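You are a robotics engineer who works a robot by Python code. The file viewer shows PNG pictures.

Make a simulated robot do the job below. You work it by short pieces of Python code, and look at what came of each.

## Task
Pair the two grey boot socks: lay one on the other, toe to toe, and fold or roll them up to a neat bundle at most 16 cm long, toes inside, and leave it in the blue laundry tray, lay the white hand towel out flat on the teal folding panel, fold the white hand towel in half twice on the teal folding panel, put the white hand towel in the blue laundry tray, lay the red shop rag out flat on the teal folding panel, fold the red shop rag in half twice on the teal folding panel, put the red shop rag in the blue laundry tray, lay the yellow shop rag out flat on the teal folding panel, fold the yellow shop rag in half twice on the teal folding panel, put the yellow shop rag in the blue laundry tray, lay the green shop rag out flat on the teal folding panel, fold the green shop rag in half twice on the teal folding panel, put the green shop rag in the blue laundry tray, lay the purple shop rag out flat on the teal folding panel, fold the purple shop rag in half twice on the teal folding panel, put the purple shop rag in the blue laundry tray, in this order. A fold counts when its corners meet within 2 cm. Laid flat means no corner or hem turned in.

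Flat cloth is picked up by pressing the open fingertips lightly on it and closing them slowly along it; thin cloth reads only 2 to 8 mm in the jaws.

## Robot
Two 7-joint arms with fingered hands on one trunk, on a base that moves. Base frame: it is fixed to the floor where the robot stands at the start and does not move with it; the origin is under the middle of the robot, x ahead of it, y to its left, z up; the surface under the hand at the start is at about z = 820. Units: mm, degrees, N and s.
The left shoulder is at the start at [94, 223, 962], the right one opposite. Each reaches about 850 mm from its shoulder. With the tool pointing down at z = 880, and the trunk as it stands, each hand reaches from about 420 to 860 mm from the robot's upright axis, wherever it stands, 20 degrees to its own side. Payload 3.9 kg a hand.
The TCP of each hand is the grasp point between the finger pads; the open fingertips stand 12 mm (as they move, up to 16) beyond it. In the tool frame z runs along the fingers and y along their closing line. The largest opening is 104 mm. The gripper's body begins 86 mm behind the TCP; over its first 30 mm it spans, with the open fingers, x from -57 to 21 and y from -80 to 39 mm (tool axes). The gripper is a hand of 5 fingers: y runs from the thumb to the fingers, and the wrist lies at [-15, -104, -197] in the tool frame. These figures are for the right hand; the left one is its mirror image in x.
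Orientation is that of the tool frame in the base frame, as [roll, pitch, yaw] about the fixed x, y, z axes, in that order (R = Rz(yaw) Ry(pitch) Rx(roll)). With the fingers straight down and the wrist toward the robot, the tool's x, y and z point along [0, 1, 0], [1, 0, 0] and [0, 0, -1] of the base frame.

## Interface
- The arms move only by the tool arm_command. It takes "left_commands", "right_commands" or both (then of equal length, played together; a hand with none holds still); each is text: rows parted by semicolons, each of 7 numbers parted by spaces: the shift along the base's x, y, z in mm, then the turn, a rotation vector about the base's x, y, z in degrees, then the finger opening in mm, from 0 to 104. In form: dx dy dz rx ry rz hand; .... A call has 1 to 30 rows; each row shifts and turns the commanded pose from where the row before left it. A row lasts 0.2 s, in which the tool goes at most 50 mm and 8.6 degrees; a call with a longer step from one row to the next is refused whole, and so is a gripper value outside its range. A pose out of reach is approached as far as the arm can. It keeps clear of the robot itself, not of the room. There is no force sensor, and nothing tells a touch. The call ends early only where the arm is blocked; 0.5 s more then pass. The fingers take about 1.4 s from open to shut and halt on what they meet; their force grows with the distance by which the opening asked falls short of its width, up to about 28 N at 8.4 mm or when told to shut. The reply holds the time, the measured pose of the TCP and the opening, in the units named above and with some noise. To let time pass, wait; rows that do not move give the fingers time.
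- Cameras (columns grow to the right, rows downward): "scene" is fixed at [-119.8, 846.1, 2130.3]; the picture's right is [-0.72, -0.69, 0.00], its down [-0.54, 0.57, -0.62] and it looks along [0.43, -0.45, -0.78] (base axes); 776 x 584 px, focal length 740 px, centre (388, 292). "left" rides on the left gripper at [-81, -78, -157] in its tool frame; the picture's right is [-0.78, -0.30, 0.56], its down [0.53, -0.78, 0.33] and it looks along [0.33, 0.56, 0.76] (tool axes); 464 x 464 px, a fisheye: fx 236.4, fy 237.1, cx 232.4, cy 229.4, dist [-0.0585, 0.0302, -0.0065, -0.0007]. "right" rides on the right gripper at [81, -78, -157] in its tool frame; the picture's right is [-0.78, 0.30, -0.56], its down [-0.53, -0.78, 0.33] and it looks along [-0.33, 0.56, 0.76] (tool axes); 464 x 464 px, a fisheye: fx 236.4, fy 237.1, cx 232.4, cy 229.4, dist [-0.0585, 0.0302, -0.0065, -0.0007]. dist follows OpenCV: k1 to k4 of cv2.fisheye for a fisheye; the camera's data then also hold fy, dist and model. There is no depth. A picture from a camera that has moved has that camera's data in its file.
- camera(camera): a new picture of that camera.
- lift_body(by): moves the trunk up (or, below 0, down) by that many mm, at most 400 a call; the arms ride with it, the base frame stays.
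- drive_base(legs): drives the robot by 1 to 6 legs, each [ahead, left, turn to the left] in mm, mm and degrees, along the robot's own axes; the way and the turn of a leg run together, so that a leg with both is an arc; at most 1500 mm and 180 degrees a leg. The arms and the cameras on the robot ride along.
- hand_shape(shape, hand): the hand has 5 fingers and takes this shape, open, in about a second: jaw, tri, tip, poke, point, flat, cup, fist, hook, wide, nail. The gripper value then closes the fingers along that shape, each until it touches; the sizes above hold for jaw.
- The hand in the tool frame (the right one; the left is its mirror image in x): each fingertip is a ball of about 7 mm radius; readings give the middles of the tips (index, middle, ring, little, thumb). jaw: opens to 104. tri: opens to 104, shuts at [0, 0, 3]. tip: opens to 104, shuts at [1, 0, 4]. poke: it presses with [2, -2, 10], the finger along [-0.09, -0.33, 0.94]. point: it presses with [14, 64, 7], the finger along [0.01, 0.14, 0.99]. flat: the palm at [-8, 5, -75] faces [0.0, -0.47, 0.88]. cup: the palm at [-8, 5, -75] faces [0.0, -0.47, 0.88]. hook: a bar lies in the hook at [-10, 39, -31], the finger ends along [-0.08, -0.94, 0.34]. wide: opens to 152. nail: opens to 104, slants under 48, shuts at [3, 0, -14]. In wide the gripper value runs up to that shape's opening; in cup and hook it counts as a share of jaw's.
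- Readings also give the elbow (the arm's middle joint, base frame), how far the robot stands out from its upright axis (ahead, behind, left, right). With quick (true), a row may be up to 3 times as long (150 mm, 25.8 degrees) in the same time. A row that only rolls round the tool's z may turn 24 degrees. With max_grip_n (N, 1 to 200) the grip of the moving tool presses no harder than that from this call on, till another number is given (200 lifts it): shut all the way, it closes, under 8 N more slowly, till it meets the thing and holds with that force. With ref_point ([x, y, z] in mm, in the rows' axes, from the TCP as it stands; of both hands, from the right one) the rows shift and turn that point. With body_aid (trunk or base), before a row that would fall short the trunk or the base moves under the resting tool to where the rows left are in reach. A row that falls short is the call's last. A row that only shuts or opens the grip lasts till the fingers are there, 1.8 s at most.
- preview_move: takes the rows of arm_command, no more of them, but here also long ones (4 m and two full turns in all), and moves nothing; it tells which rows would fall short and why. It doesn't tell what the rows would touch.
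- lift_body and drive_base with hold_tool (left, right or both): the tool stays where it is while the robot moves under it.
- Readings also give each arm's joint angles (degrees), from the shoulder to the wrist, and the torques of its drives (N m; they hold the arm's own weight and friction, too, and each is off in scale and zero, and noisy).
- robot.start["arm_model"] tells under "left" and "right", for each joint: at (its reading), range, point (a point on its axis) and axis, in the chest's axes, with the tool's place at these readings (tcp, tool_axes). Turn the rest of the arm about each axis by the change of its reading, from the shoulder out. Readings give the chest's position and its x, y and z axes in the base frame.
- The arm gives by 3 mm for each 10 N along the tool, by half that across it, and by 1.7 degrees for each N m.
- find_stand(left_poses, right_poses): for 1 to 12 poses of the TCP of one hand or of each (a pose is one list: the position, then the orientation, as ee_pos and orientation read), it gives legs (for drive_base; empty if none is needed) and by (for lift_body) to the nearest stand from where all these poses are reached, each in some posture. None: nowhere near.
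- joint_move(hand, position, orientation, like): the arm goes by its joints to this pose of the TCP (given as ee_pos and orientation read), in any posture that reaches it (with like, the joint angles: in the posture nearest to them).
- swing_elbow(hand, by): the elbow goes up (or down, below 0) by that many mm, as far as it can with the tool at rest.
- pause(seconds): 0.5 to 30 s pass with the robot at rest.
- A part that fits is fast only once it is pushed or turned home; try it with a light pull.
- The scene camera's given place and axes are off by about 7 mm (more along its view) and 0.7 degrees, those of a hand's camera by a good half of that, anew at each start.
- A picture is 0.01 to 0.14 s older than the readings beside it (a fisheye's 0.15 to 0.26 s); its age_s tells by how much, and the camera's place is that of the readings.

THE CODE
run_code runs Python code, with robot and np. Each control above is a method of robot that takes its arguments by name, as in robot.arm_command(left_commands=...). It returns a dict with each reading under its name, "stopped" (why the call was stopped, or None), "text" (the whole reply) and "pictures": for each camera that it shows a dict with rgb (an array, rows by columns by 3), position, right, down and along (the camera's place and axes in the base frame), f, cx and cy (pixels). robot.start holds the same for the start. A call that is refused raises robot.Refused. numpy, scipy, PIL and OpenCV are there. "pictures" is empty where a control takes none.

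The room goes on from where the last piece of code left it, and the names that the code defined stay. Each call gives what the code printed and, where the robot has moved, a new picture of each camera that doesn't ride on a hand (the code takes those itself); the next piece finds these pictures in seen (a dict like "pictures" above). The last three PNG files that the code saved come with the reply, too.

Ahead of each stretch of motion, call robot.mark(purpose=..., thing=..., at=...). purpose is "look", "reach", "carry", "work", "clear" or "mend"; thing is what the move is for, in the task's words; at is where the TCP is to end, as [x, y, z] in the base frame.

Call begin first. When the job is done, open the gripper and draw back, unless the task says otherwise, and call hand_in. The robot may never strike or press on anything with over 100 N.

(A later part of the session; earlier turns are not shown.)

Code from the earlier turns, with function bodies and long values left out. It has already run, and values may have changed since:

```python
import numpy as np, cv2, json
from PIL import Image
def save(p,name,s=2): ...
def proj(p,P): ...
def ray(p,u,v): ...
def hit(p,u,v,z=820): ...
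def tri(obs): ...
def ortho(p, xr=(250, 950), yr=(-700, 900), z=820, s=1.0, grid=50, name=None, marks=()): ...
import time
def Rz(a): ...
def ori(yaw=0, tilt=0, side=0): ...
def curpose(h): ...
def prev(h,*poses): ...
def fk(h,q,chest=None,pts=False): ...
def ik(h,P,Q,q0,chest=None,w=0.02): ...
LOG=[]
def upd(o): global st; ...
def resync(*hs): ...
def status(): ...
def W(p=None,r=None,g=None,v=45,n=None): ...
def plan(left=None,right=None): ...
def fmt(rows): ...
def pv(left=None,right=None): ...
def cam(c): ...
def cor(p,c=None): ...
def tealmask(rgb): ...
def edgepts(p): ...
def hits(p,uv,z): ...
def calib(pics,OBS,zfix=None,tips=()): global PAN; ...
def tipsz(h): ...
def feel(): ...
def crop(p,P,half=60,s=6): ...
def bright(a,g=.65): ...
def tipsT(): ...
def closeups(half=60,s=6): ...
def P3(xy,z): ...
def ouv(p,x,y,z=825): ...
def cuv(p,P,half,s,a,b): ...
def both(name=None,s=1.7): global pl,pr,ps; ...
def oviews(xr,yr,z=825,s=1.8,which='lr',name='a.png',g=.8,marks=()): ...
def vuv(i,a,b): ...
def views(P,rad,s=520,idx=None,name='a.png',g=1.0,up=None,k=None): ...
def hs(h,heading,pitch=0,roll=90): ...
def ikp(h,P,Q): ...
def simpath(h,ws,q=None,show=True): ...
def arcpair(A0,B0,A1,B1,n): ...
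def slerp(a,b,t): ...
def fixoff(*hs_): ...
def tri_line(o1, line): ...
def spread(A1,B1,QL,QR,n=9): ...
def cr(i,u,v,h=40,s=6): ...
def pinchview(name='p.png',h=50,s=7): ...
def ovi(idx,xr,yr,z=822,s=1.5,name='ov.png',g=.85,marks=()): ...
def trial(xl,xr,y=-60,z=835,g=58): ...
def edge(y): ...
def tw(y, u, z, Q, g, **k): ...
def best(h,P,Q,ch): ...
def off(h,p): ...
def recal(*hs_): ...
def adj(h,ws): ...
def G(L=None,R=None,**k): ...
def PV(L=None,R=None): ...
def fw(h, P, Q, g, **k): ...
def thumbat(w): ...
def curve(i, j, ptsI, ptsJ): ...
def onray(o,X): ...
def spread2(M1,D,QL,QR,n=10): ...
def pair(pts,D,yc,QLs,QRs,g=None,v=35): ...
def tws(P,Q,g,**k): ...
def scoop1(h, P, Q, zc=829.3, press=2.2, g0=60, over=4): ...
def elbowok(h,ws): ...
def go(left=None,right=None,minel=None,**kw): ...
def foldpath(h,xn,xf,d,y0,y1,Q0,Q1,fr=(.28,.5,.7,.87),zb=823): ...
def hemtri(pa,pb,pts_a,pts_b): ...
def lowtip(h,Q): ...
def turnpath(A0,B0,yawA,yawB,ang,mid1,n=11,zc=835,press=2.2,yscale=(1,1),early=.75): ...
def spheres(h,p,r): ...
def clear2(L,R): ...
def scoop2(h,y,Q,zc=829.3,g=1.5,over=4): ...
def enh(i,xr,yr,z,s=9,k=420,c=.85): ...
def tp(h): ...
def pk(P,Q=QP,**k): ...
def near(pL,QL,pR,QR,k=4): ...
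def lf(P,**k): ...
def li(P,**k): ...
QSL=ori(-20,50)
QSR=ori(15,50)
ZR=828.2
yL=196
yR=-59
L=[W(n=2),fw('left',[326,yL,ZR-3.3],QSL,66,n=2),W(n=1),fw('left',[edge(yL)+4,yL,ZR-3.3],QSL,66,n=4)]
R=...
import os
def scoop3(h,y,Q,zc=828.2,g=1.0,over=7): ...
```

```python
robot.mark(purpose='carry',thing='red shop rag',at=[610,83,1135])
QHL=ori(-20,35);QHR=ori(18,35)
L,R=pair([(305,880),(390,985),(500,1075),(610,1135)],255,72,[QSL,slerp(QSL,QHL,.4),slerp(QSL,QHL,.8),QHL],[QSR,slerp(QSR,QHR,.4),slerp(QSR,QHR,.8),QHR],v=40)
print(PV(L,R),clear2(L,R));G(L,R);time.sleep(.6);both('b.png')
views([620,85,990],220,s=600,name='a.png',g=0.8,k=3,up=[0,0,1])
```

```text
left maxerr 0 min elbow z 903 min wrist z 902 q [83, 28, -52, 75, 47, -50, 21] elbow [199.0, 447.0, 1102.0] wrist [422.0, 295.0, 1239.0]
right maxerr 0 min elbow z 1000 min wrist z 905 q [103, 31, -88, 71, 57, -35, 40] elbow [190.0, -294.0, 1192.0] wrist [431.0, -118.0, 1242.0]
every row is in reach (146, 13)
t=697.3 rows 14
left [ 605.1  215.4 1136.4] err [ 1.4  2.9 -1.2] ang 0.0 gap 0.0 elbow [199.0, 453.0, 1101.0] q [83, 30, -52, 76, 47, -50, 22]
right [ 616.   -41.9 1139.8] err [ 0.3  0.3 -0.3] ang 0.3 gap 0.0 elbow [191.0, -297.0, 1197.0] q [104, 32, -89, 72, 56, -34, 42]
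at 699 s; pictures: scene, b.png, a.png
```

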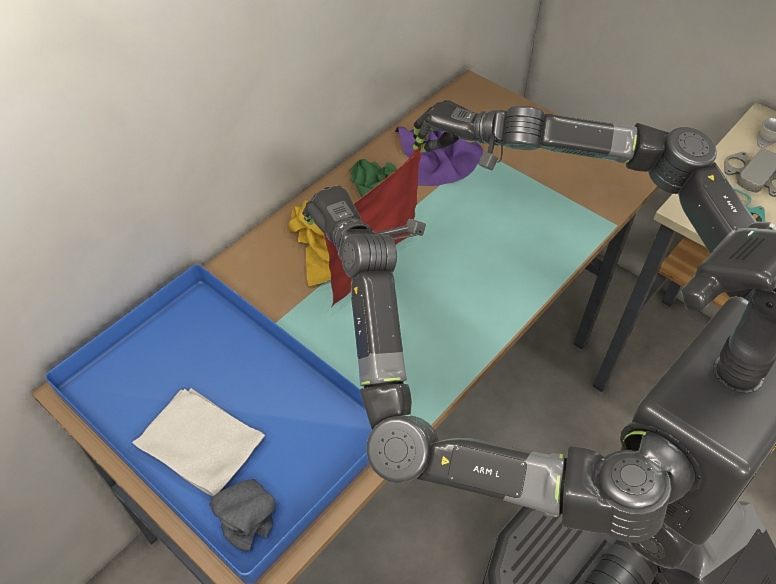

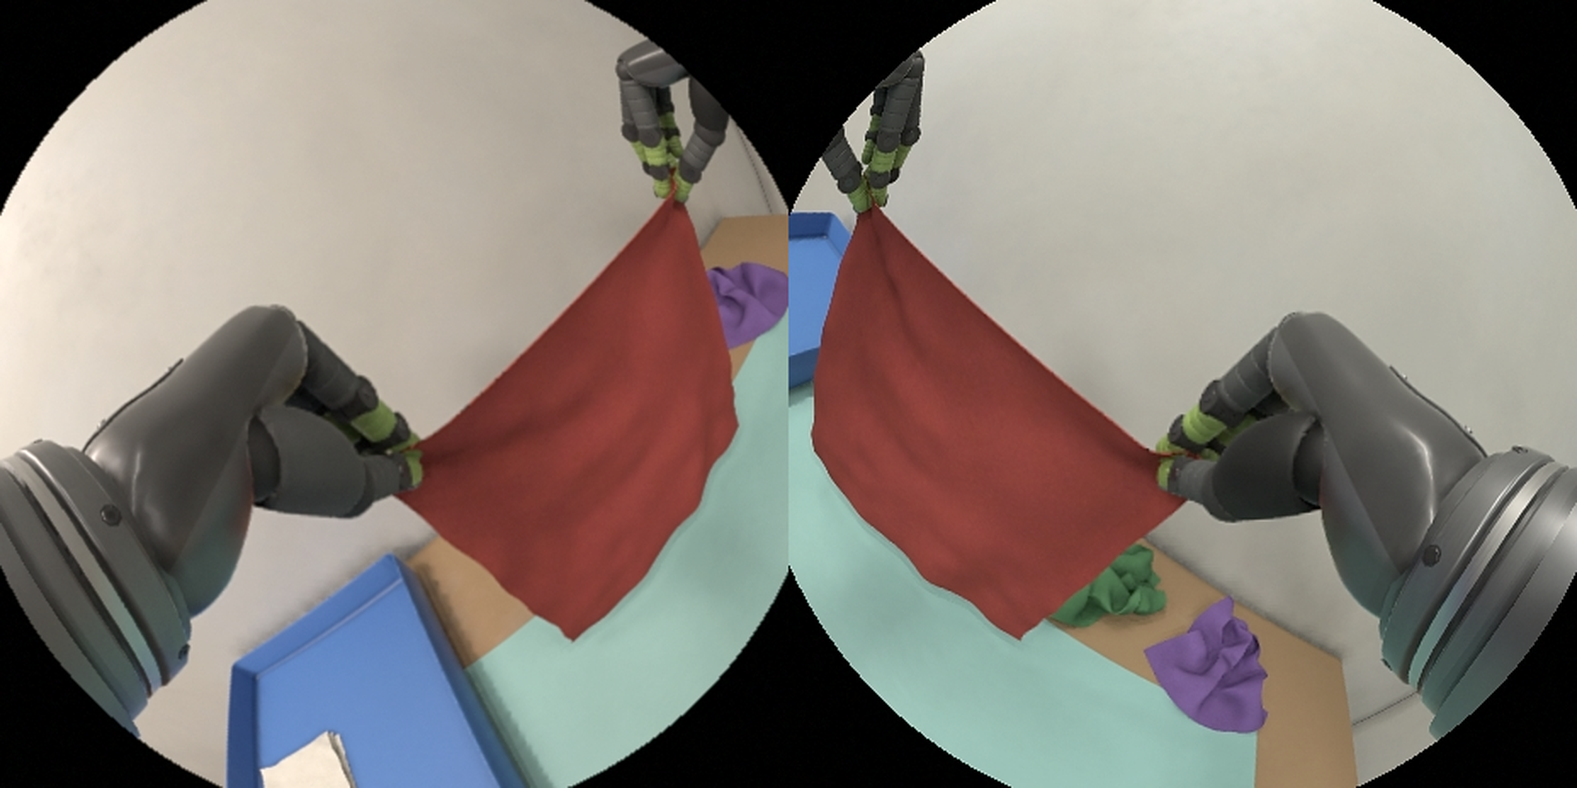

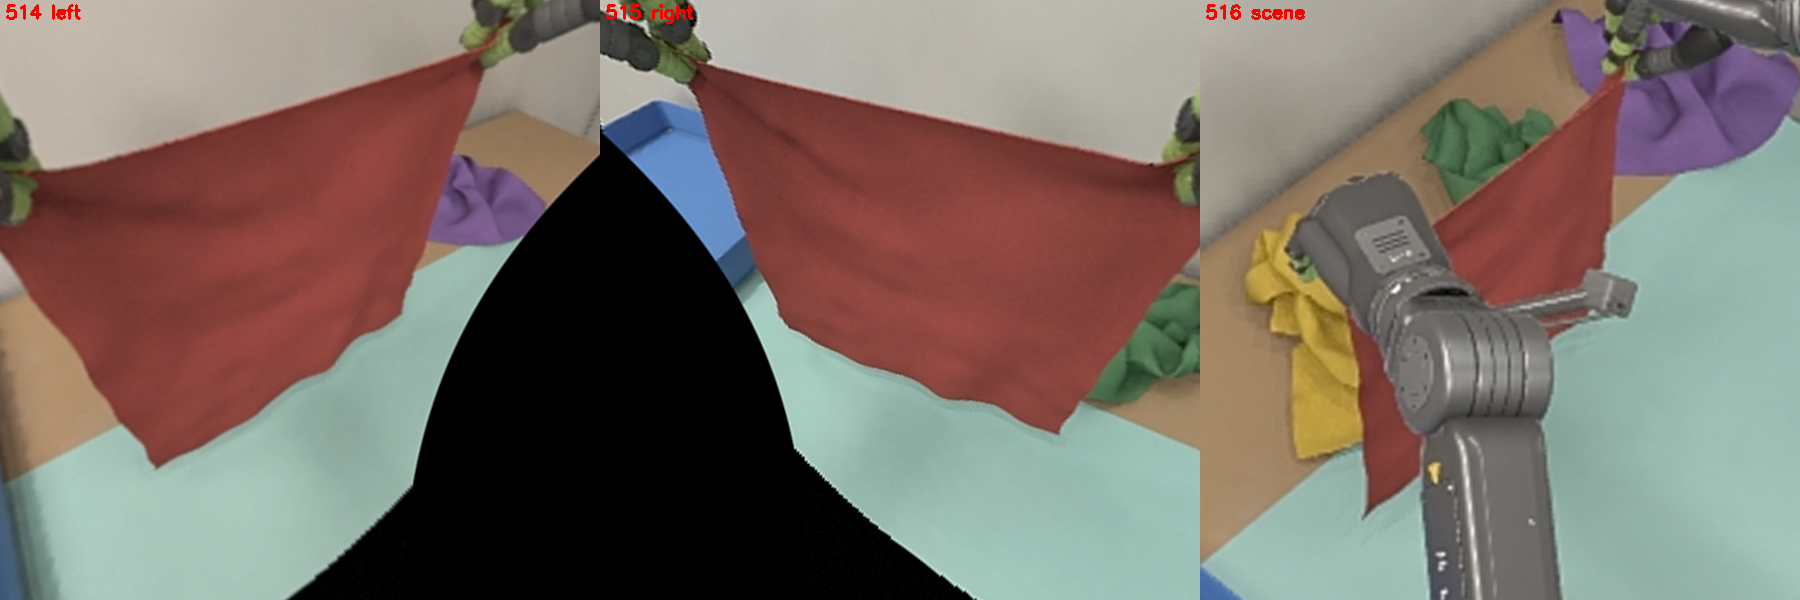

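```python
print(tri([vuv(514,157,468),vuv(515,185,323),vuv(516,165,517)]),tri([vuv(514,402,315),vuv(515,460,434)]))
curve(514,515,[(250,415),(290,385),(350,342)],[(185,323),(240,355),(300,373),(345,398),(400,410),(460,434)])
```

```text
(array([620. , 227. , 862.8]), [2.8, 3.3, 1.5]) (array([647.8, -63.6, 858.8]), [2.4, 2.4])
(250, 415) [245. 356.] (array([611. , 140.1, 882.5]), [0.0, 0.0])
(290, 385) [196. 330.] (array([557.7, 129.1, 996.6]), [0.0, 0.0])
(350, 342) [398. 410.] (array([660.2,  -6. , 830.7]), [0.0, 0.0])
at 699 s; pictures: none, as the robot has not moved
```

```python
robot.mark(purpose='work',thing='red shop rag',at=[325,72,838])
pts=[(600,1105),(545,1085),(470,1025),(395,940),(348,872),(326,838)]
ts=[0,.1,.3,.6,.9,1]
L,R=pair(pts,255,72,[slerp(QHL,QSL,t) for t in ts],[slerp(QHR,ori(18,50),t) for t in ts],v=32)
L[-1]['v']=R[-1]['v']=15
print(PV(L,R));G(L,R);both('b.png');print(tipsz('left').round(1),tipsz('right').round(1))
oviews((270,680),(-130,290),z=822,s=1.4,which='lrs',name='a.png',g=.7)
```

```text
left maxerr 0 min elbow z 878 min wrist z 885 q [-2, 37, -34, 123, -47, -26, 73] elbow [-100.0, 496.0, 878.0] wrist [120.0, 288.0, 885.0]
right maxerr 0 min elbow z 989 min wrist z 887 q [41, 57, -86, 122, -56, -54, 109] elbow [26.0, -404.0, 989.0] wrist [129.0, -137.0, 887.0]
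every row is in reach
t=704.2 rows 17
left [323.  200.7 837.9] err [ 3.   1.5 -0. ] ang 0.1 gap 0.0 elbow [-87.0, 509.0, 887.0] q [1, 40, -38, 123, -48, -29, 77]
right [331.1 -54.4 840.6] err [-0.9  1.1  0.1] ang 0.4 gap 0.0 elbow [29.0, -404.0, 990.0] q [42, 57, -87, 123, -55, -54, 109]
[[325.2 193.4 836.9]
 [330.2 210.1 835.7]
 [332.5 225.9 837.1]
 [330.1 242.7 847.7]
 [321.9 201.4 829.8]] [[333.9 -47.1 840.7]
 [338.4 -64.  838.5]
 [339.5 -80.9 840.3]
 [336.4 -96.3 849.7]
 [329.7 -56.1 832.9]]
at 704 s; pictures: scene, b.png, a.png
```

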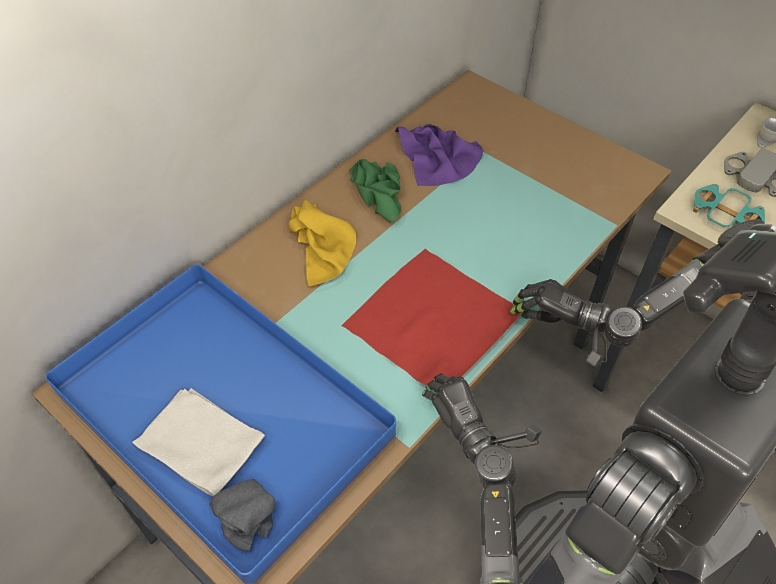

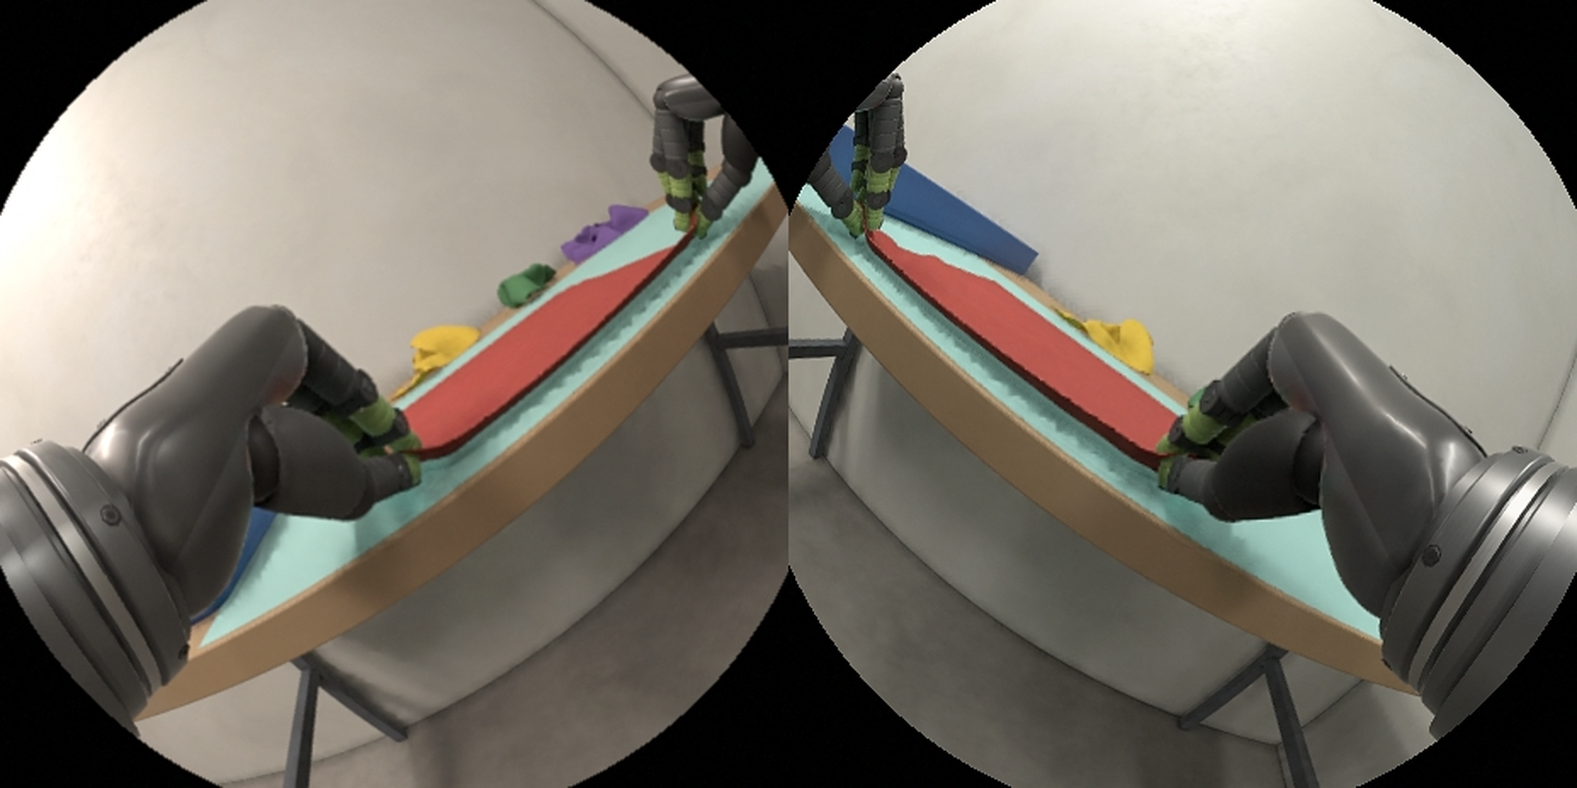

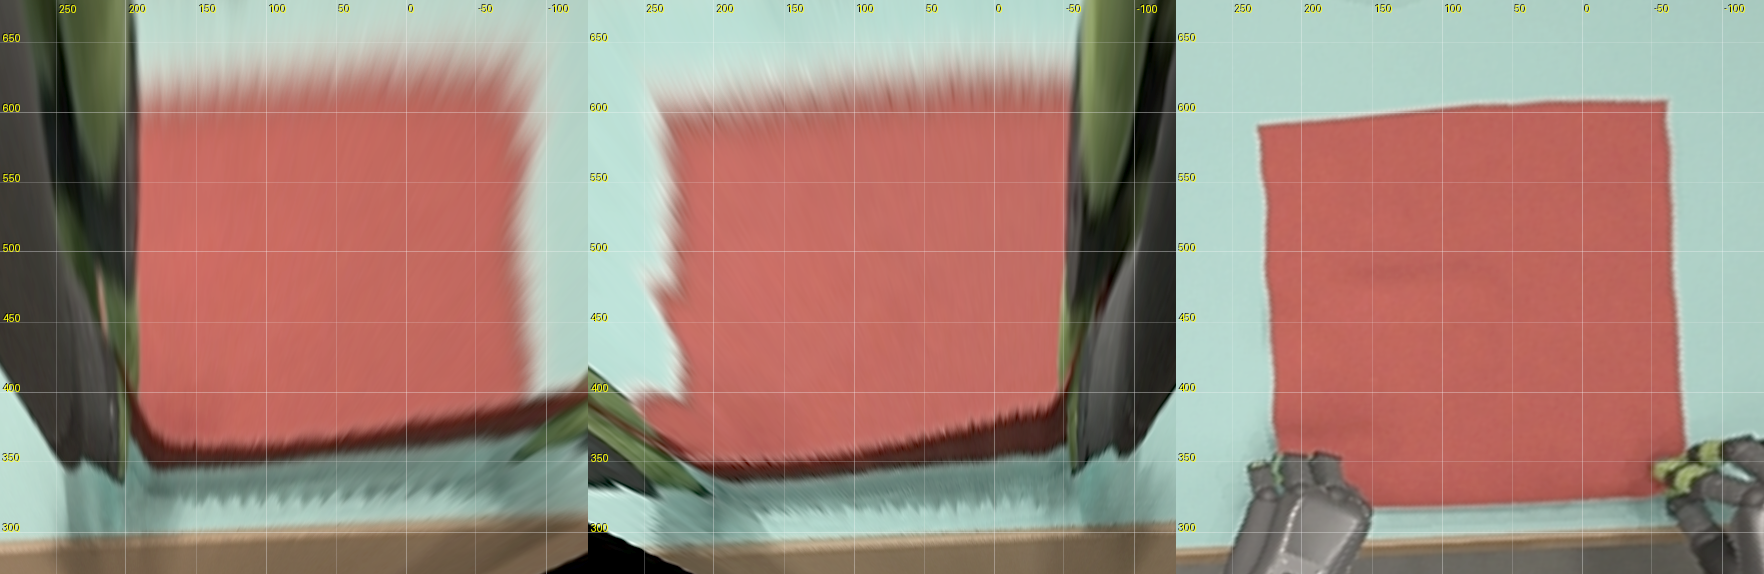

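```python
robot.mark(purpose='clear',thing='red shop rag',at=[285,72,825])
QSR=ori(18,50)
def release_edge(h,Q,y):
    T=tp(h)+Q.apply([0,-7.5,3.3]);T[2]=830.5
    return [tws(T,Q,20,n=2),tws([edge(T[1])-13,T[1],829],Q,34,n=3),fw(h,[edge(y)+31,y,853],Q,66,n=3)]
L=release_edge('left',QSL,198);R=release_edge('right',QSR,-55)
print([thumbat(w) for w in L],[thumbat(w) for w in R])
G(L,R,quiet=True);recal();time.sleep(1.0);both('b.png');print(tipsz('left').round(1),tipsz('right').round(1))
oviews((270,640),(-110,270),z=822,s=2.0,which='s',name='a.png',g=.7)
views([315,-60,825],40,s=450,name='c.png',g=0.7,k=3);views([303,205,825],40,s=450,name='d.png',g=0.7,k=3)
Image.fromarray(np.vstack([np.array(Image.open('d.png')),np.array(Image.open('c.png'))])).save('c.png');os.remove('d.png')
```

```text
[array([317.8, 200. , 830.5]), array([274.6, 200. , 829. ]), array([269.3, 213.3, 791.9])] [array([329.8, -56.3, 830.5]), array([286.6, -56.3, 829. ]), array([280.7, -68.6, 791.9])]
[[317.9 191.7 850.9]
 [323.9 208.3 850.7]
 [327.6 224.5 852.7]
 [324.8 241.9 863. ]
 [271.6 215.4 790.7]] [[327.  -44.1 855.7]
 [333.  -60.4 856. ]
 [334.9 -76.2 858.8]
 [331.4 -92.5 865.9]
 [279.7 -66.7 795.7]]
at 706 s; pictures: scene, b.png, a.png, c.png
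```

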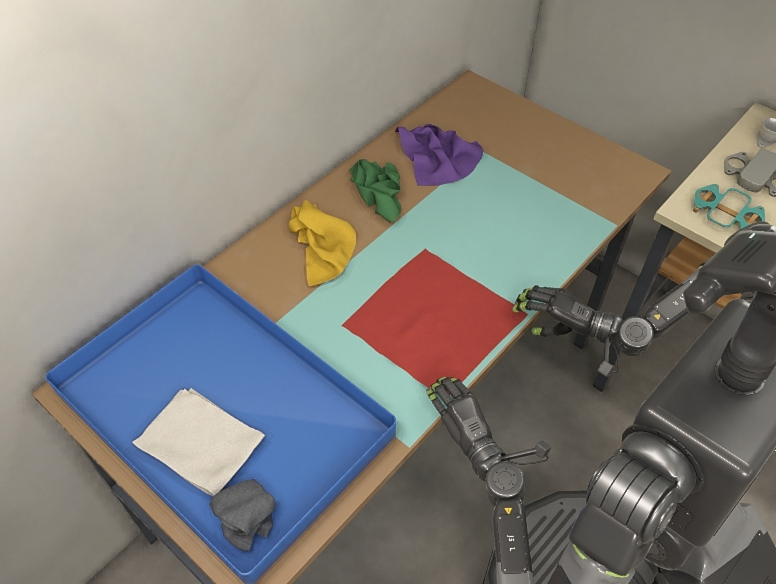

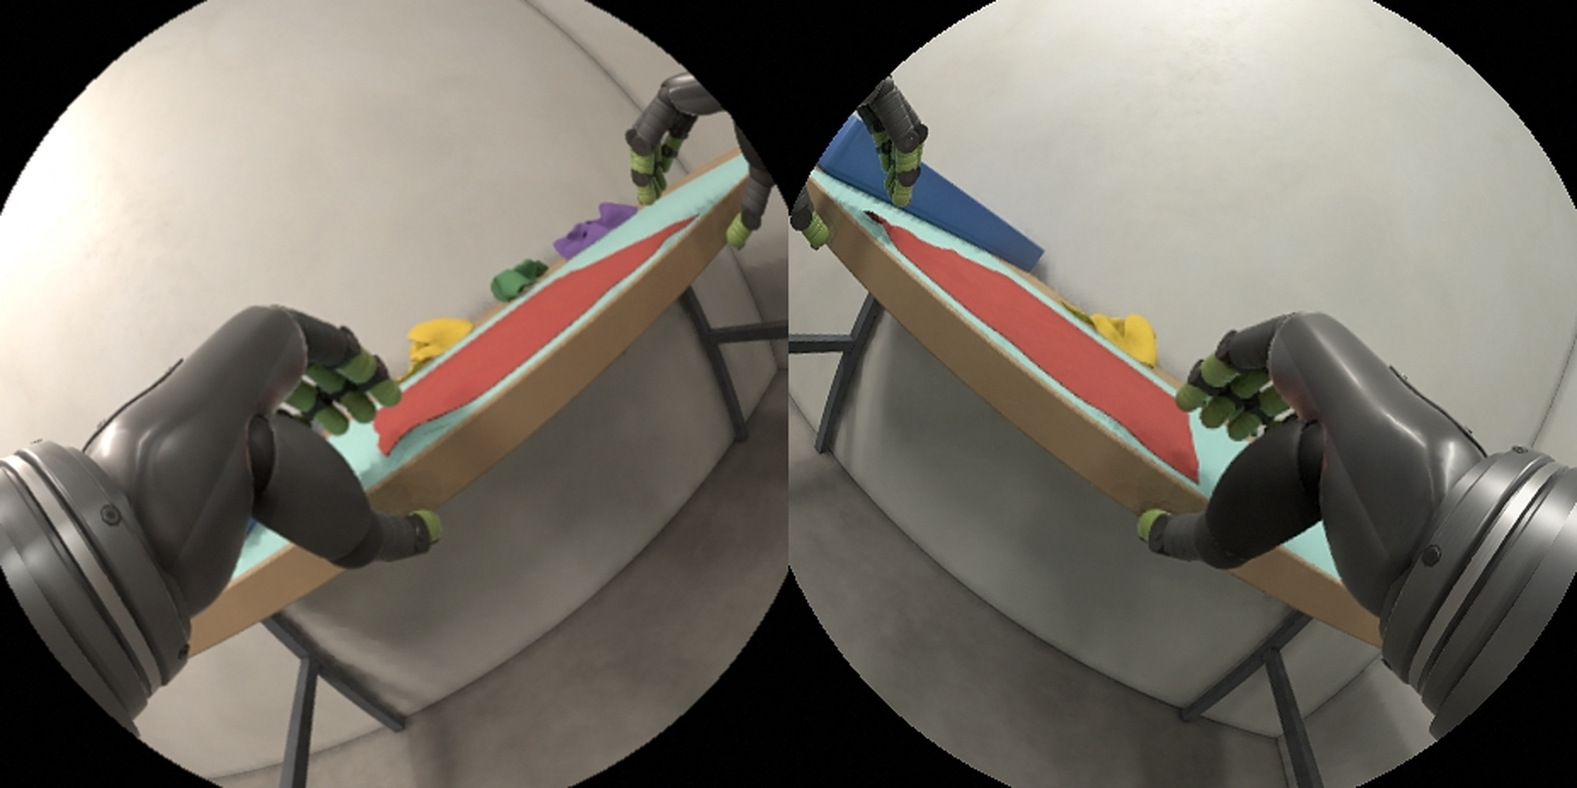

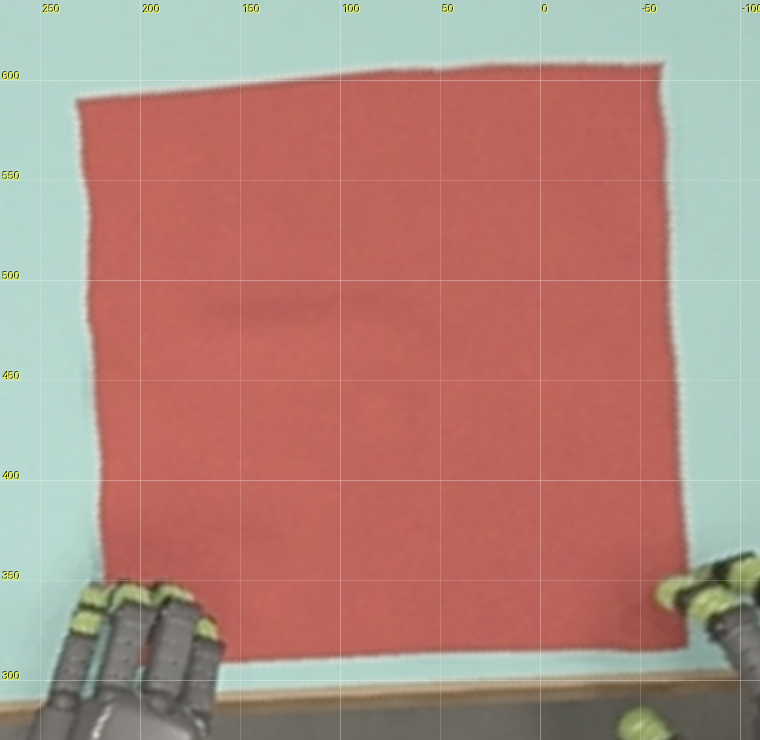

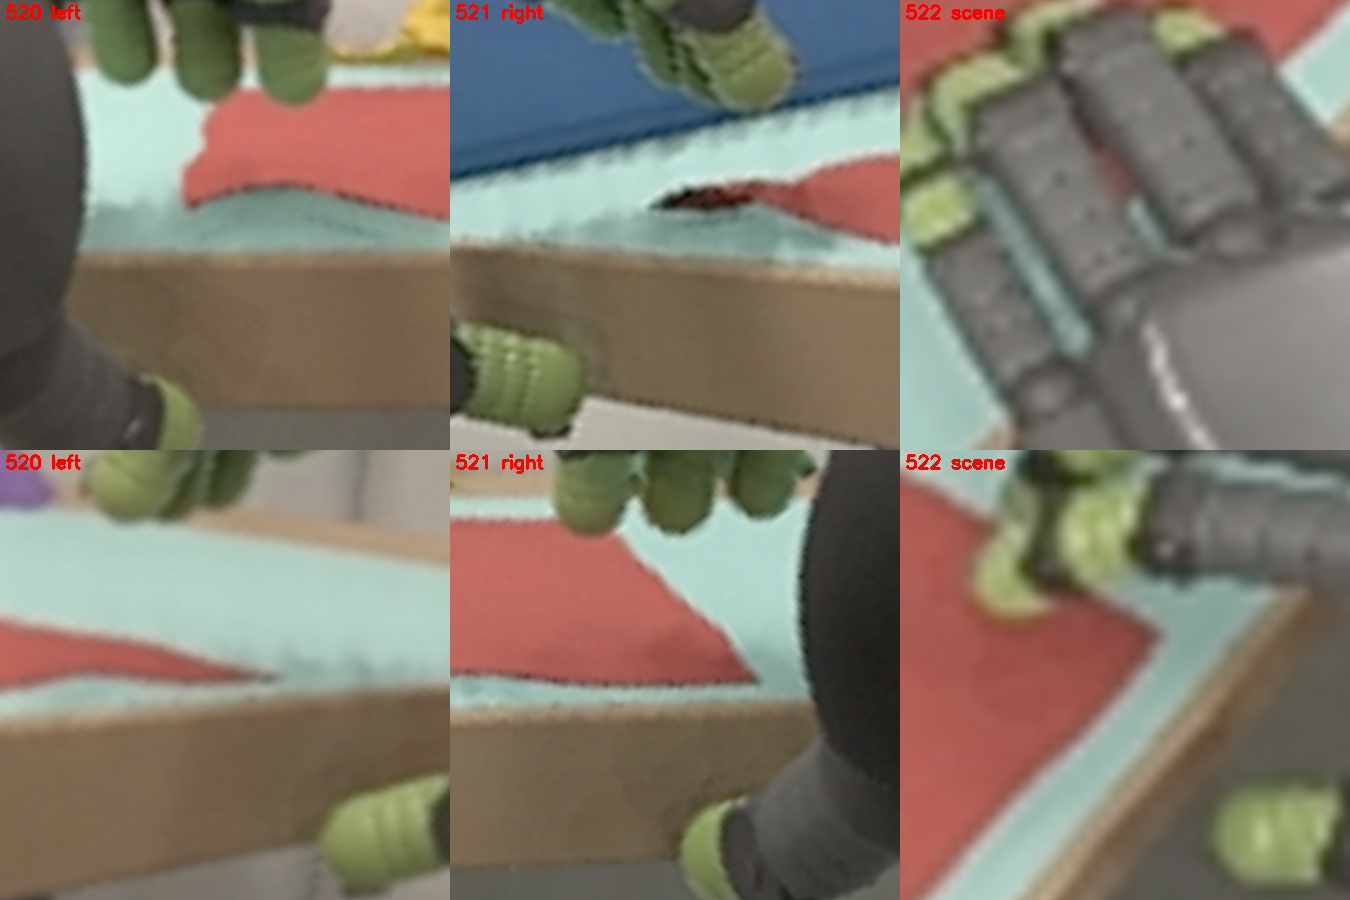

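```python
upd(robot.pause(seconds=1.0))
robot.mark(purpose='reach',thing='red shop rag',at=[285,72,833])
def drag_edge(h,P,Q,g=66,over=7,zc=828.2,press=3.3):
    return [fw(h,[P[0],P[1],835],Q,g,n=2),fw(h,[P[0],P[1],zc-press],Q,g,n=2),W(n=1),fw(h,[edge(P[1])+over,P[1],zc-press],Q,g,n=4)]
yL,yR=199,-54
G(drag_edge('left',(327,yL),QSL,over=8),drag_edge('right',(337,yR),QSR,over=6.5),quiet=True);both();print(tipsz('left').round(1)[:2],tipsz('right').round(1)[:2],edge(yL),edge(yR))
def corners2(PL,PR,rad=40,s=450,name='c.png',g=.7):
    views(PL,rad,s=s,name=name,g=g,k=3);a=np.array(Image.open(name));views(PR,rad,s=s,name=name,g=g,k=3);Image.fromarray(np.vstack([a,np.array(Image.open(name))])).save(name)
corners2([285,202,822],[297,-58,822])
oviews((250,640),(-110,270),z=822,s=2.0,which='s',name='a.png',g=.7)
```

```text
[[292.1 189.3 828.7]
 [297.1 205.6 827.3]] [[306.  -45.9 827.6]
 [310.9 -63.  827.6]] 287.647 299.538
at 710 s; pictures: scene, c.png, a.png
```

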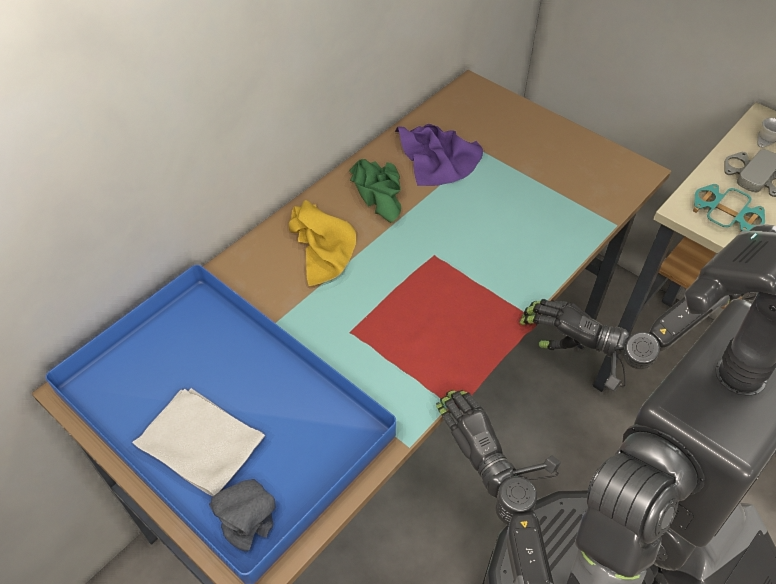

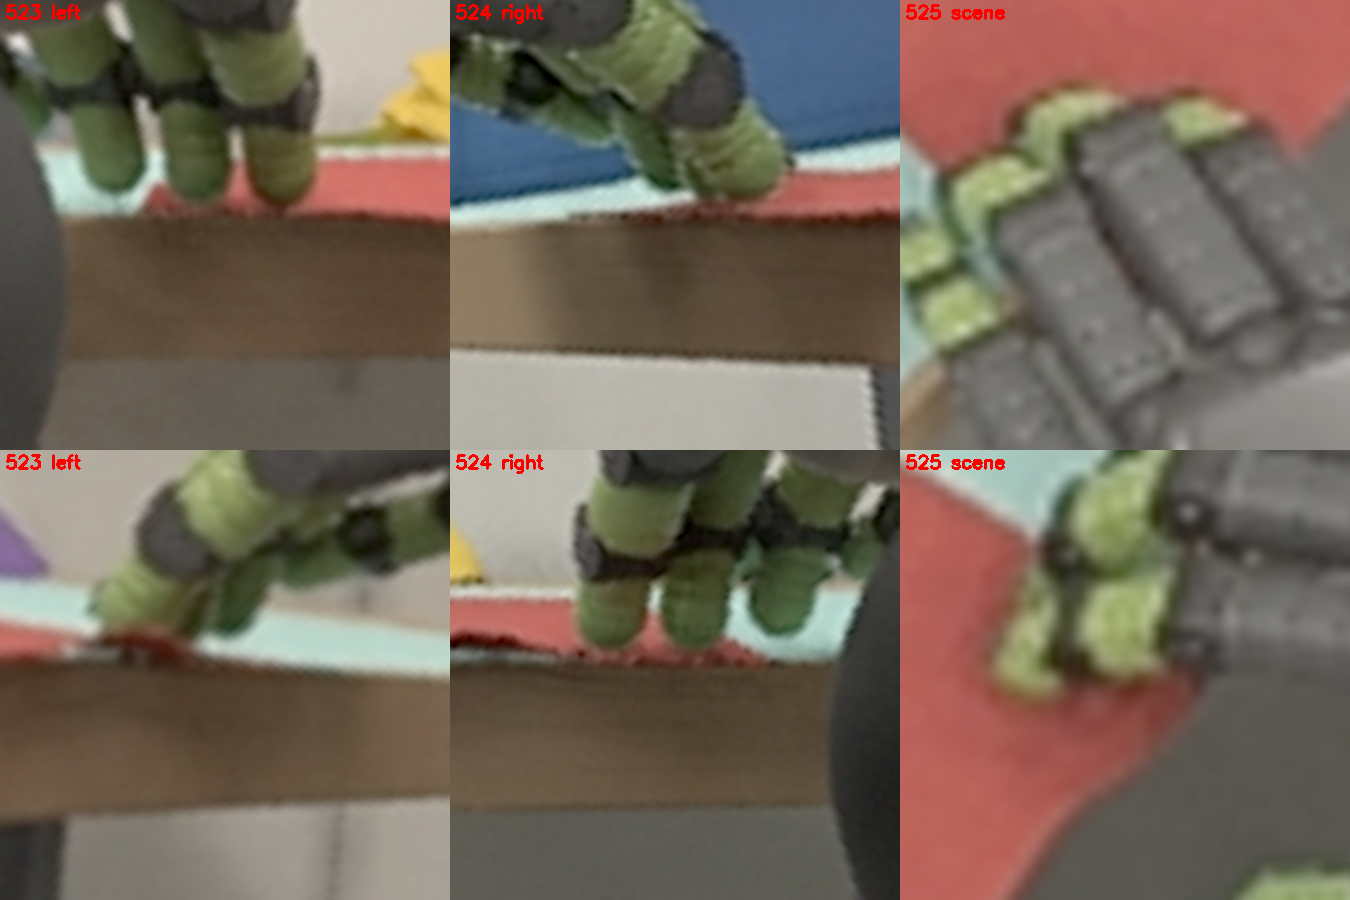

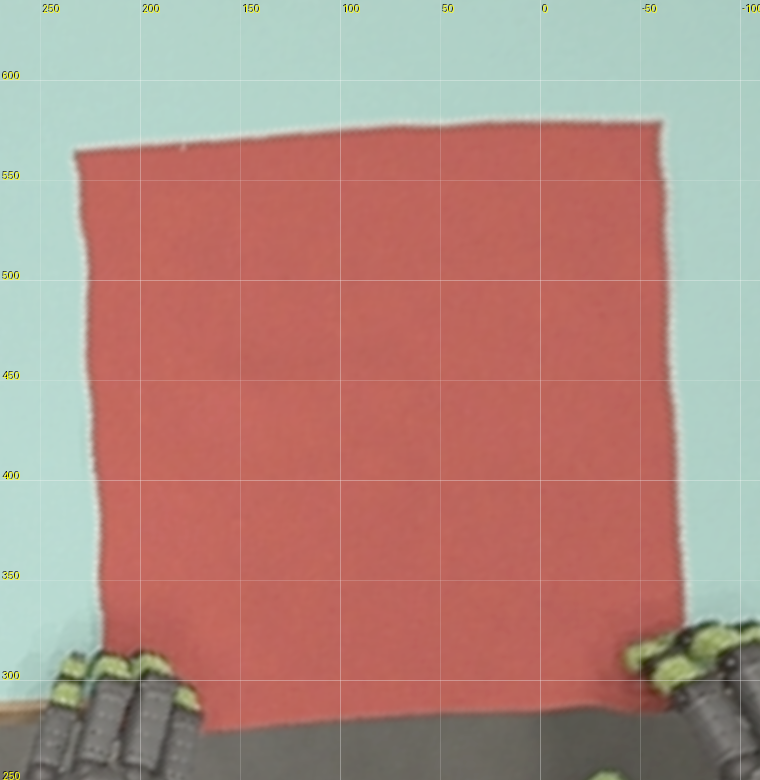

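```python
G(scoop3('left',yL,QSL,over=8),scoop3('right',yR,QSR,over=6.5),quiet=True,max_grip_n=12);tipsT()
robot.mark(purpose='work',thing='red shop rag',at=[545,83,836])
QFL=ori(-8,-12);QFR=ori(8,-12)
L=foldpath('left',272,565,18,197,210,QSL,QFL)+[W([565-27,210,838],QFL,v=15)]
R=foldpath('right',285,579,18,-55,-44,QSR,QFR)+[W([579-27,-44,838],QFR,v=15)]
print([w['p'].round() if hasattr(w['p'],'round') else np.round(w['p']) for w in L])
print(PV(L,R),clear2(L,R));G(L,R);both('b.png');print(tipsz('left').round(1),tipsz('right').round(1))
corners2([553,215,830],[567,-48,830],rad=50)
oviews((350,640),(-110,270),z=823,s=1.55,which='lrs',name='a.png',g=.7)
```

```text
[[-7.0, 4.6, 5.2], [10.9, 2.7, 5.1], [28.1, -0.5, -0.1], [43.5, 3.5, -12.2], [-0.2, -7.2, 3.5]] [[5.8, 1.2, 4.3], [-11.0, 1.4, 3.0], [-28.6, -0.6, -0.2], [-43.2, 1.7, -12.2], [-0.1, -12.0, 3.5]]
[array([362., 208., 906.]), array([418., 210., 950.]), array([470., 210., 907.]), array([514., 210., 863.]), array([538, 210, 838])]
left maxerr 0 min elbow z 901 min wrist z 918 q [70, 13, -51, 51, 43, -75, 20] elbow [206.0, 361.0, 1024.0] wrist [480.0, 233.0, 1056.0]
right maxerr 0 min elbow z 999 min wrist z 916 q [82, 13, -82, 43, 68, -62, 24] elbow [221.0, -198.0, 1081.0] wrist [494.0, -67.0, 1054.0]
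every row is in reach (51, 12)
t=716.7 rows 16
left [536.6 210.4 841.2] err [-1.4  0.4 -0.1] ang 0.2 gap 0.2 elbow [204.0, 369.0, 1019.0] q [68, 14, -51, 55, 42, -76, 21]
right [553.6 -45.  839.2] err [ 1.6 -1.  -0.1] ang 0.5 gap 0.2 elbow [222.0, -207.0, 1082.0] q [82, 15, -82, 45, 68, -63, 25]
[[539.8 204.2 835.2]
 [537.6 221.5 835.8]
 [540.1 238.3 841.4]
 [547.2 252.2 852. ]
 [532.2 211.3 838.9]] [[554.7 -38.1 834.6]
 [555.7 -55.9 835.9]
 [561.4 -72.2 838.6]
 [568.1 -86.9 849.5]
 [546.7 -46.  838.2]]
at 717 s; pictures: scene, b.png, c.png, a.png
```

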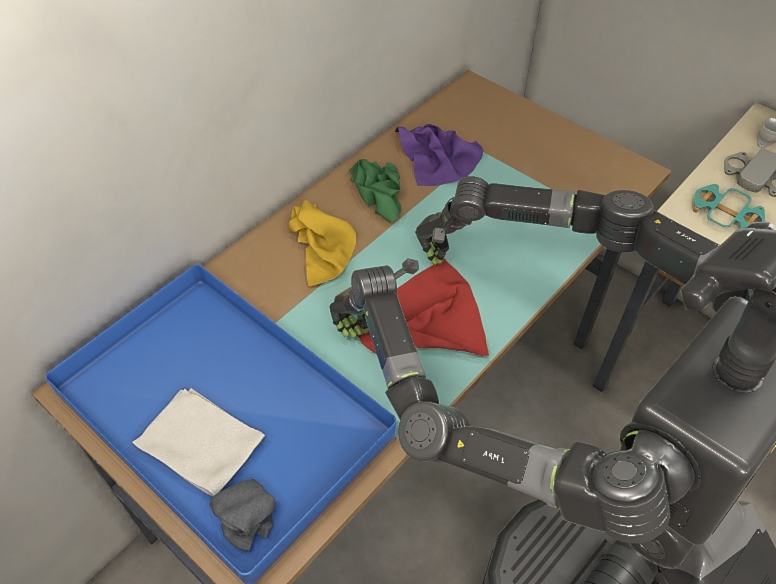

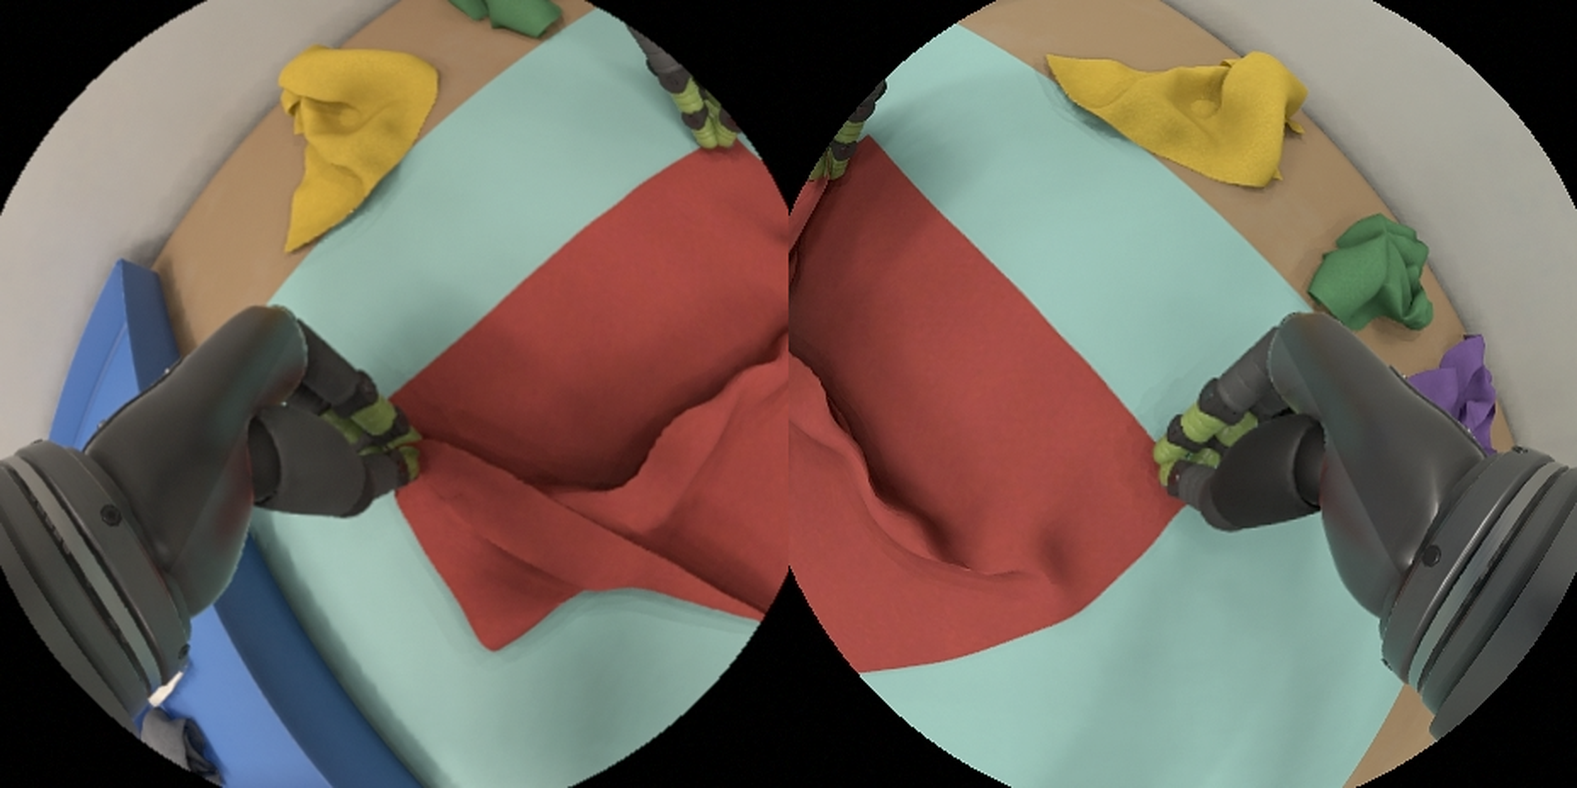

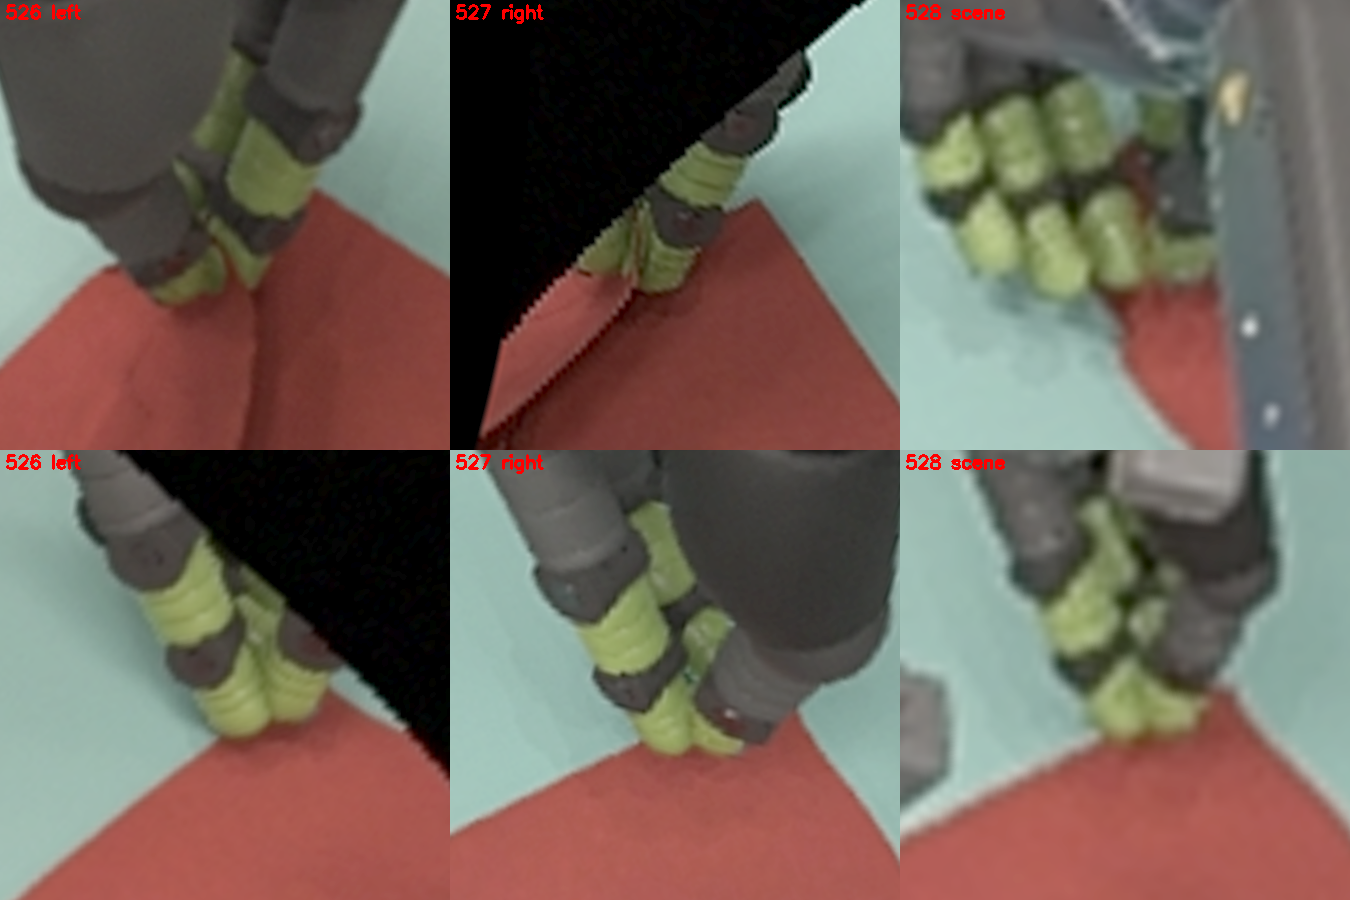

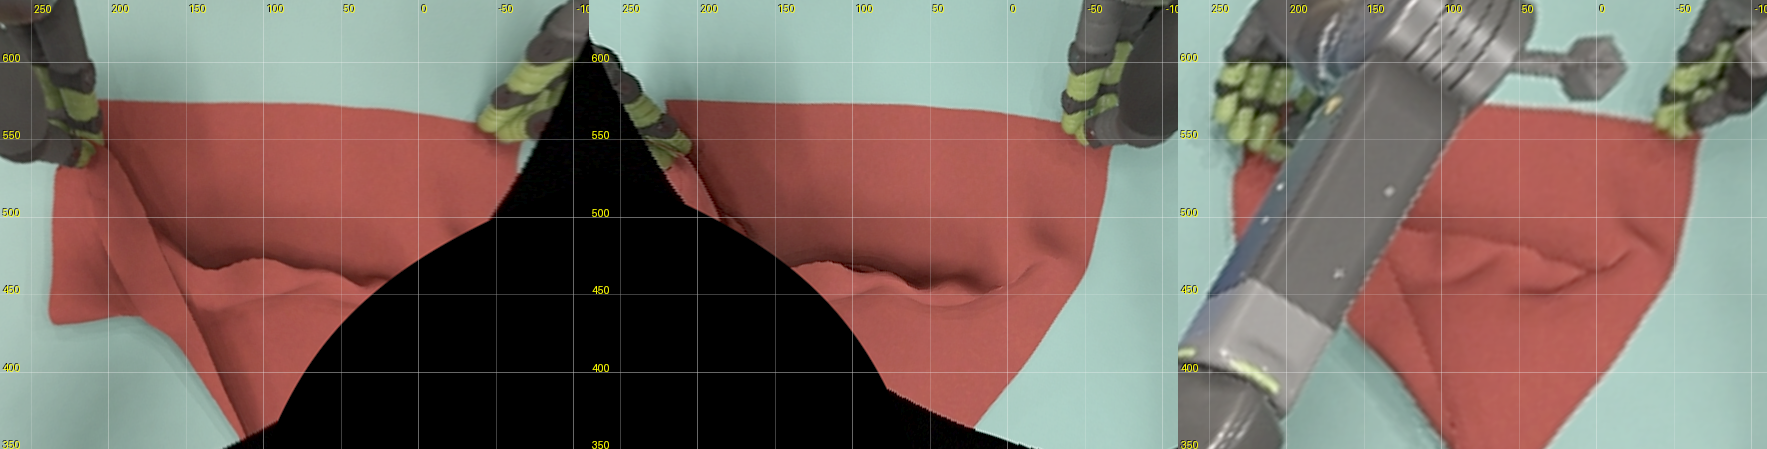

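```python
oviews((260,640),(-110,270),z=823,s=2.2,which='s',name='a.png',g=.7)
```

```text
at 717 s; pictures: a.png
```

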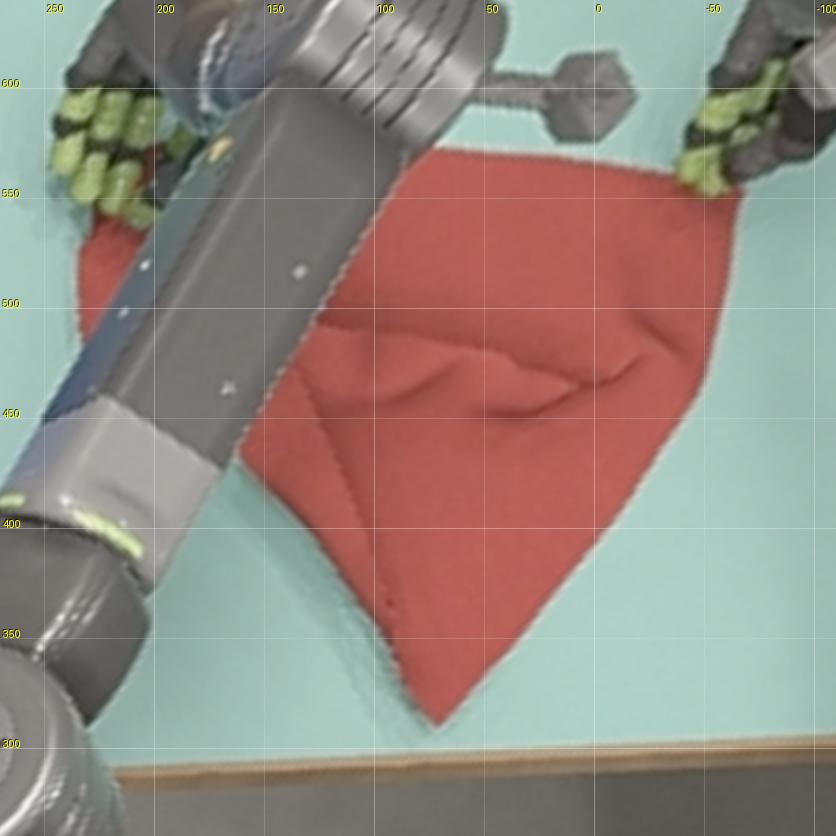

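```python
robot.mark(purpose='mend',thing='red shop rag',at=[310,66,815])
QA=ori(-5,50)
R=[W([520,-40,890],ori(6,0),20,n=2),W([400,10,905],ori(2,22),45,n=3),fw('right',[335,60,885],ori(-3,42),66,n=3),fw('right',[338,66,850],QA,70,n=2)]
L=[W([505,210,880],ori(-9,-5),None,n=2),W([455,208,925],ori(-12,12),None,n=3),W([405,205,935],ori(-15,28),None,n=3),W([385,204,925],ori(-17,35),None,n=2)]
print([thumbat(w) for w in R]);print(PV(L,R),clear2(L,R))
G(L,R);recal('right');both('b.png');print(tipsz('right').round(1))
views([335,70,825],60,s=600,name='a.png',g=0.7,k=3)
```

```text
[array([503.1, -41.8, 886.7]), array([373.9,   9.1, 890.9]), array([275.6,  65.6, 831.7]), array([284.2,  73.2, 785.8])]
left maxerr 0 min elbow z 934 min wrist z 1029 q [33, 43, -43, 128, 4, -57, 50] elbow [44.0, 519.0, 934.0] wrist [199.0, 276.0, 1029.0]
right maxerr 0 min elbow z 939 min wrist z 866 q [55, 16, -110, 110, -39, -109, 103] elbow [154.0, -212.0, 939.0] wrist [90.0, 75.0, 866.0]
every row is in reach (38, 3)
t=720.0 rows 10
left [383.6 205.3 926.5] err [-1.4  1.3 -0.4] ang 0.4 gap 0.2 elbow [46.0, 525.0, 941.0] q [35, 44, -46, 128, 3, -58, 53]
right [307.5  71.5 819.2] err [-1.1  0.4  0. ] ang 0.2 gap 69.2 elbow [150.0, -215.0, 932.0] q [54, 16, -108, 110, -40, -109, 102]
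[[337.8  74.3 849.1]
 [337.   57.9 848.1]
 [332.1  41.9 851.1]
 [322.4  28.  859.8]
 [282.   73.7 783.6]]
at 720 s; pictures: scene, b.png, a.png
```

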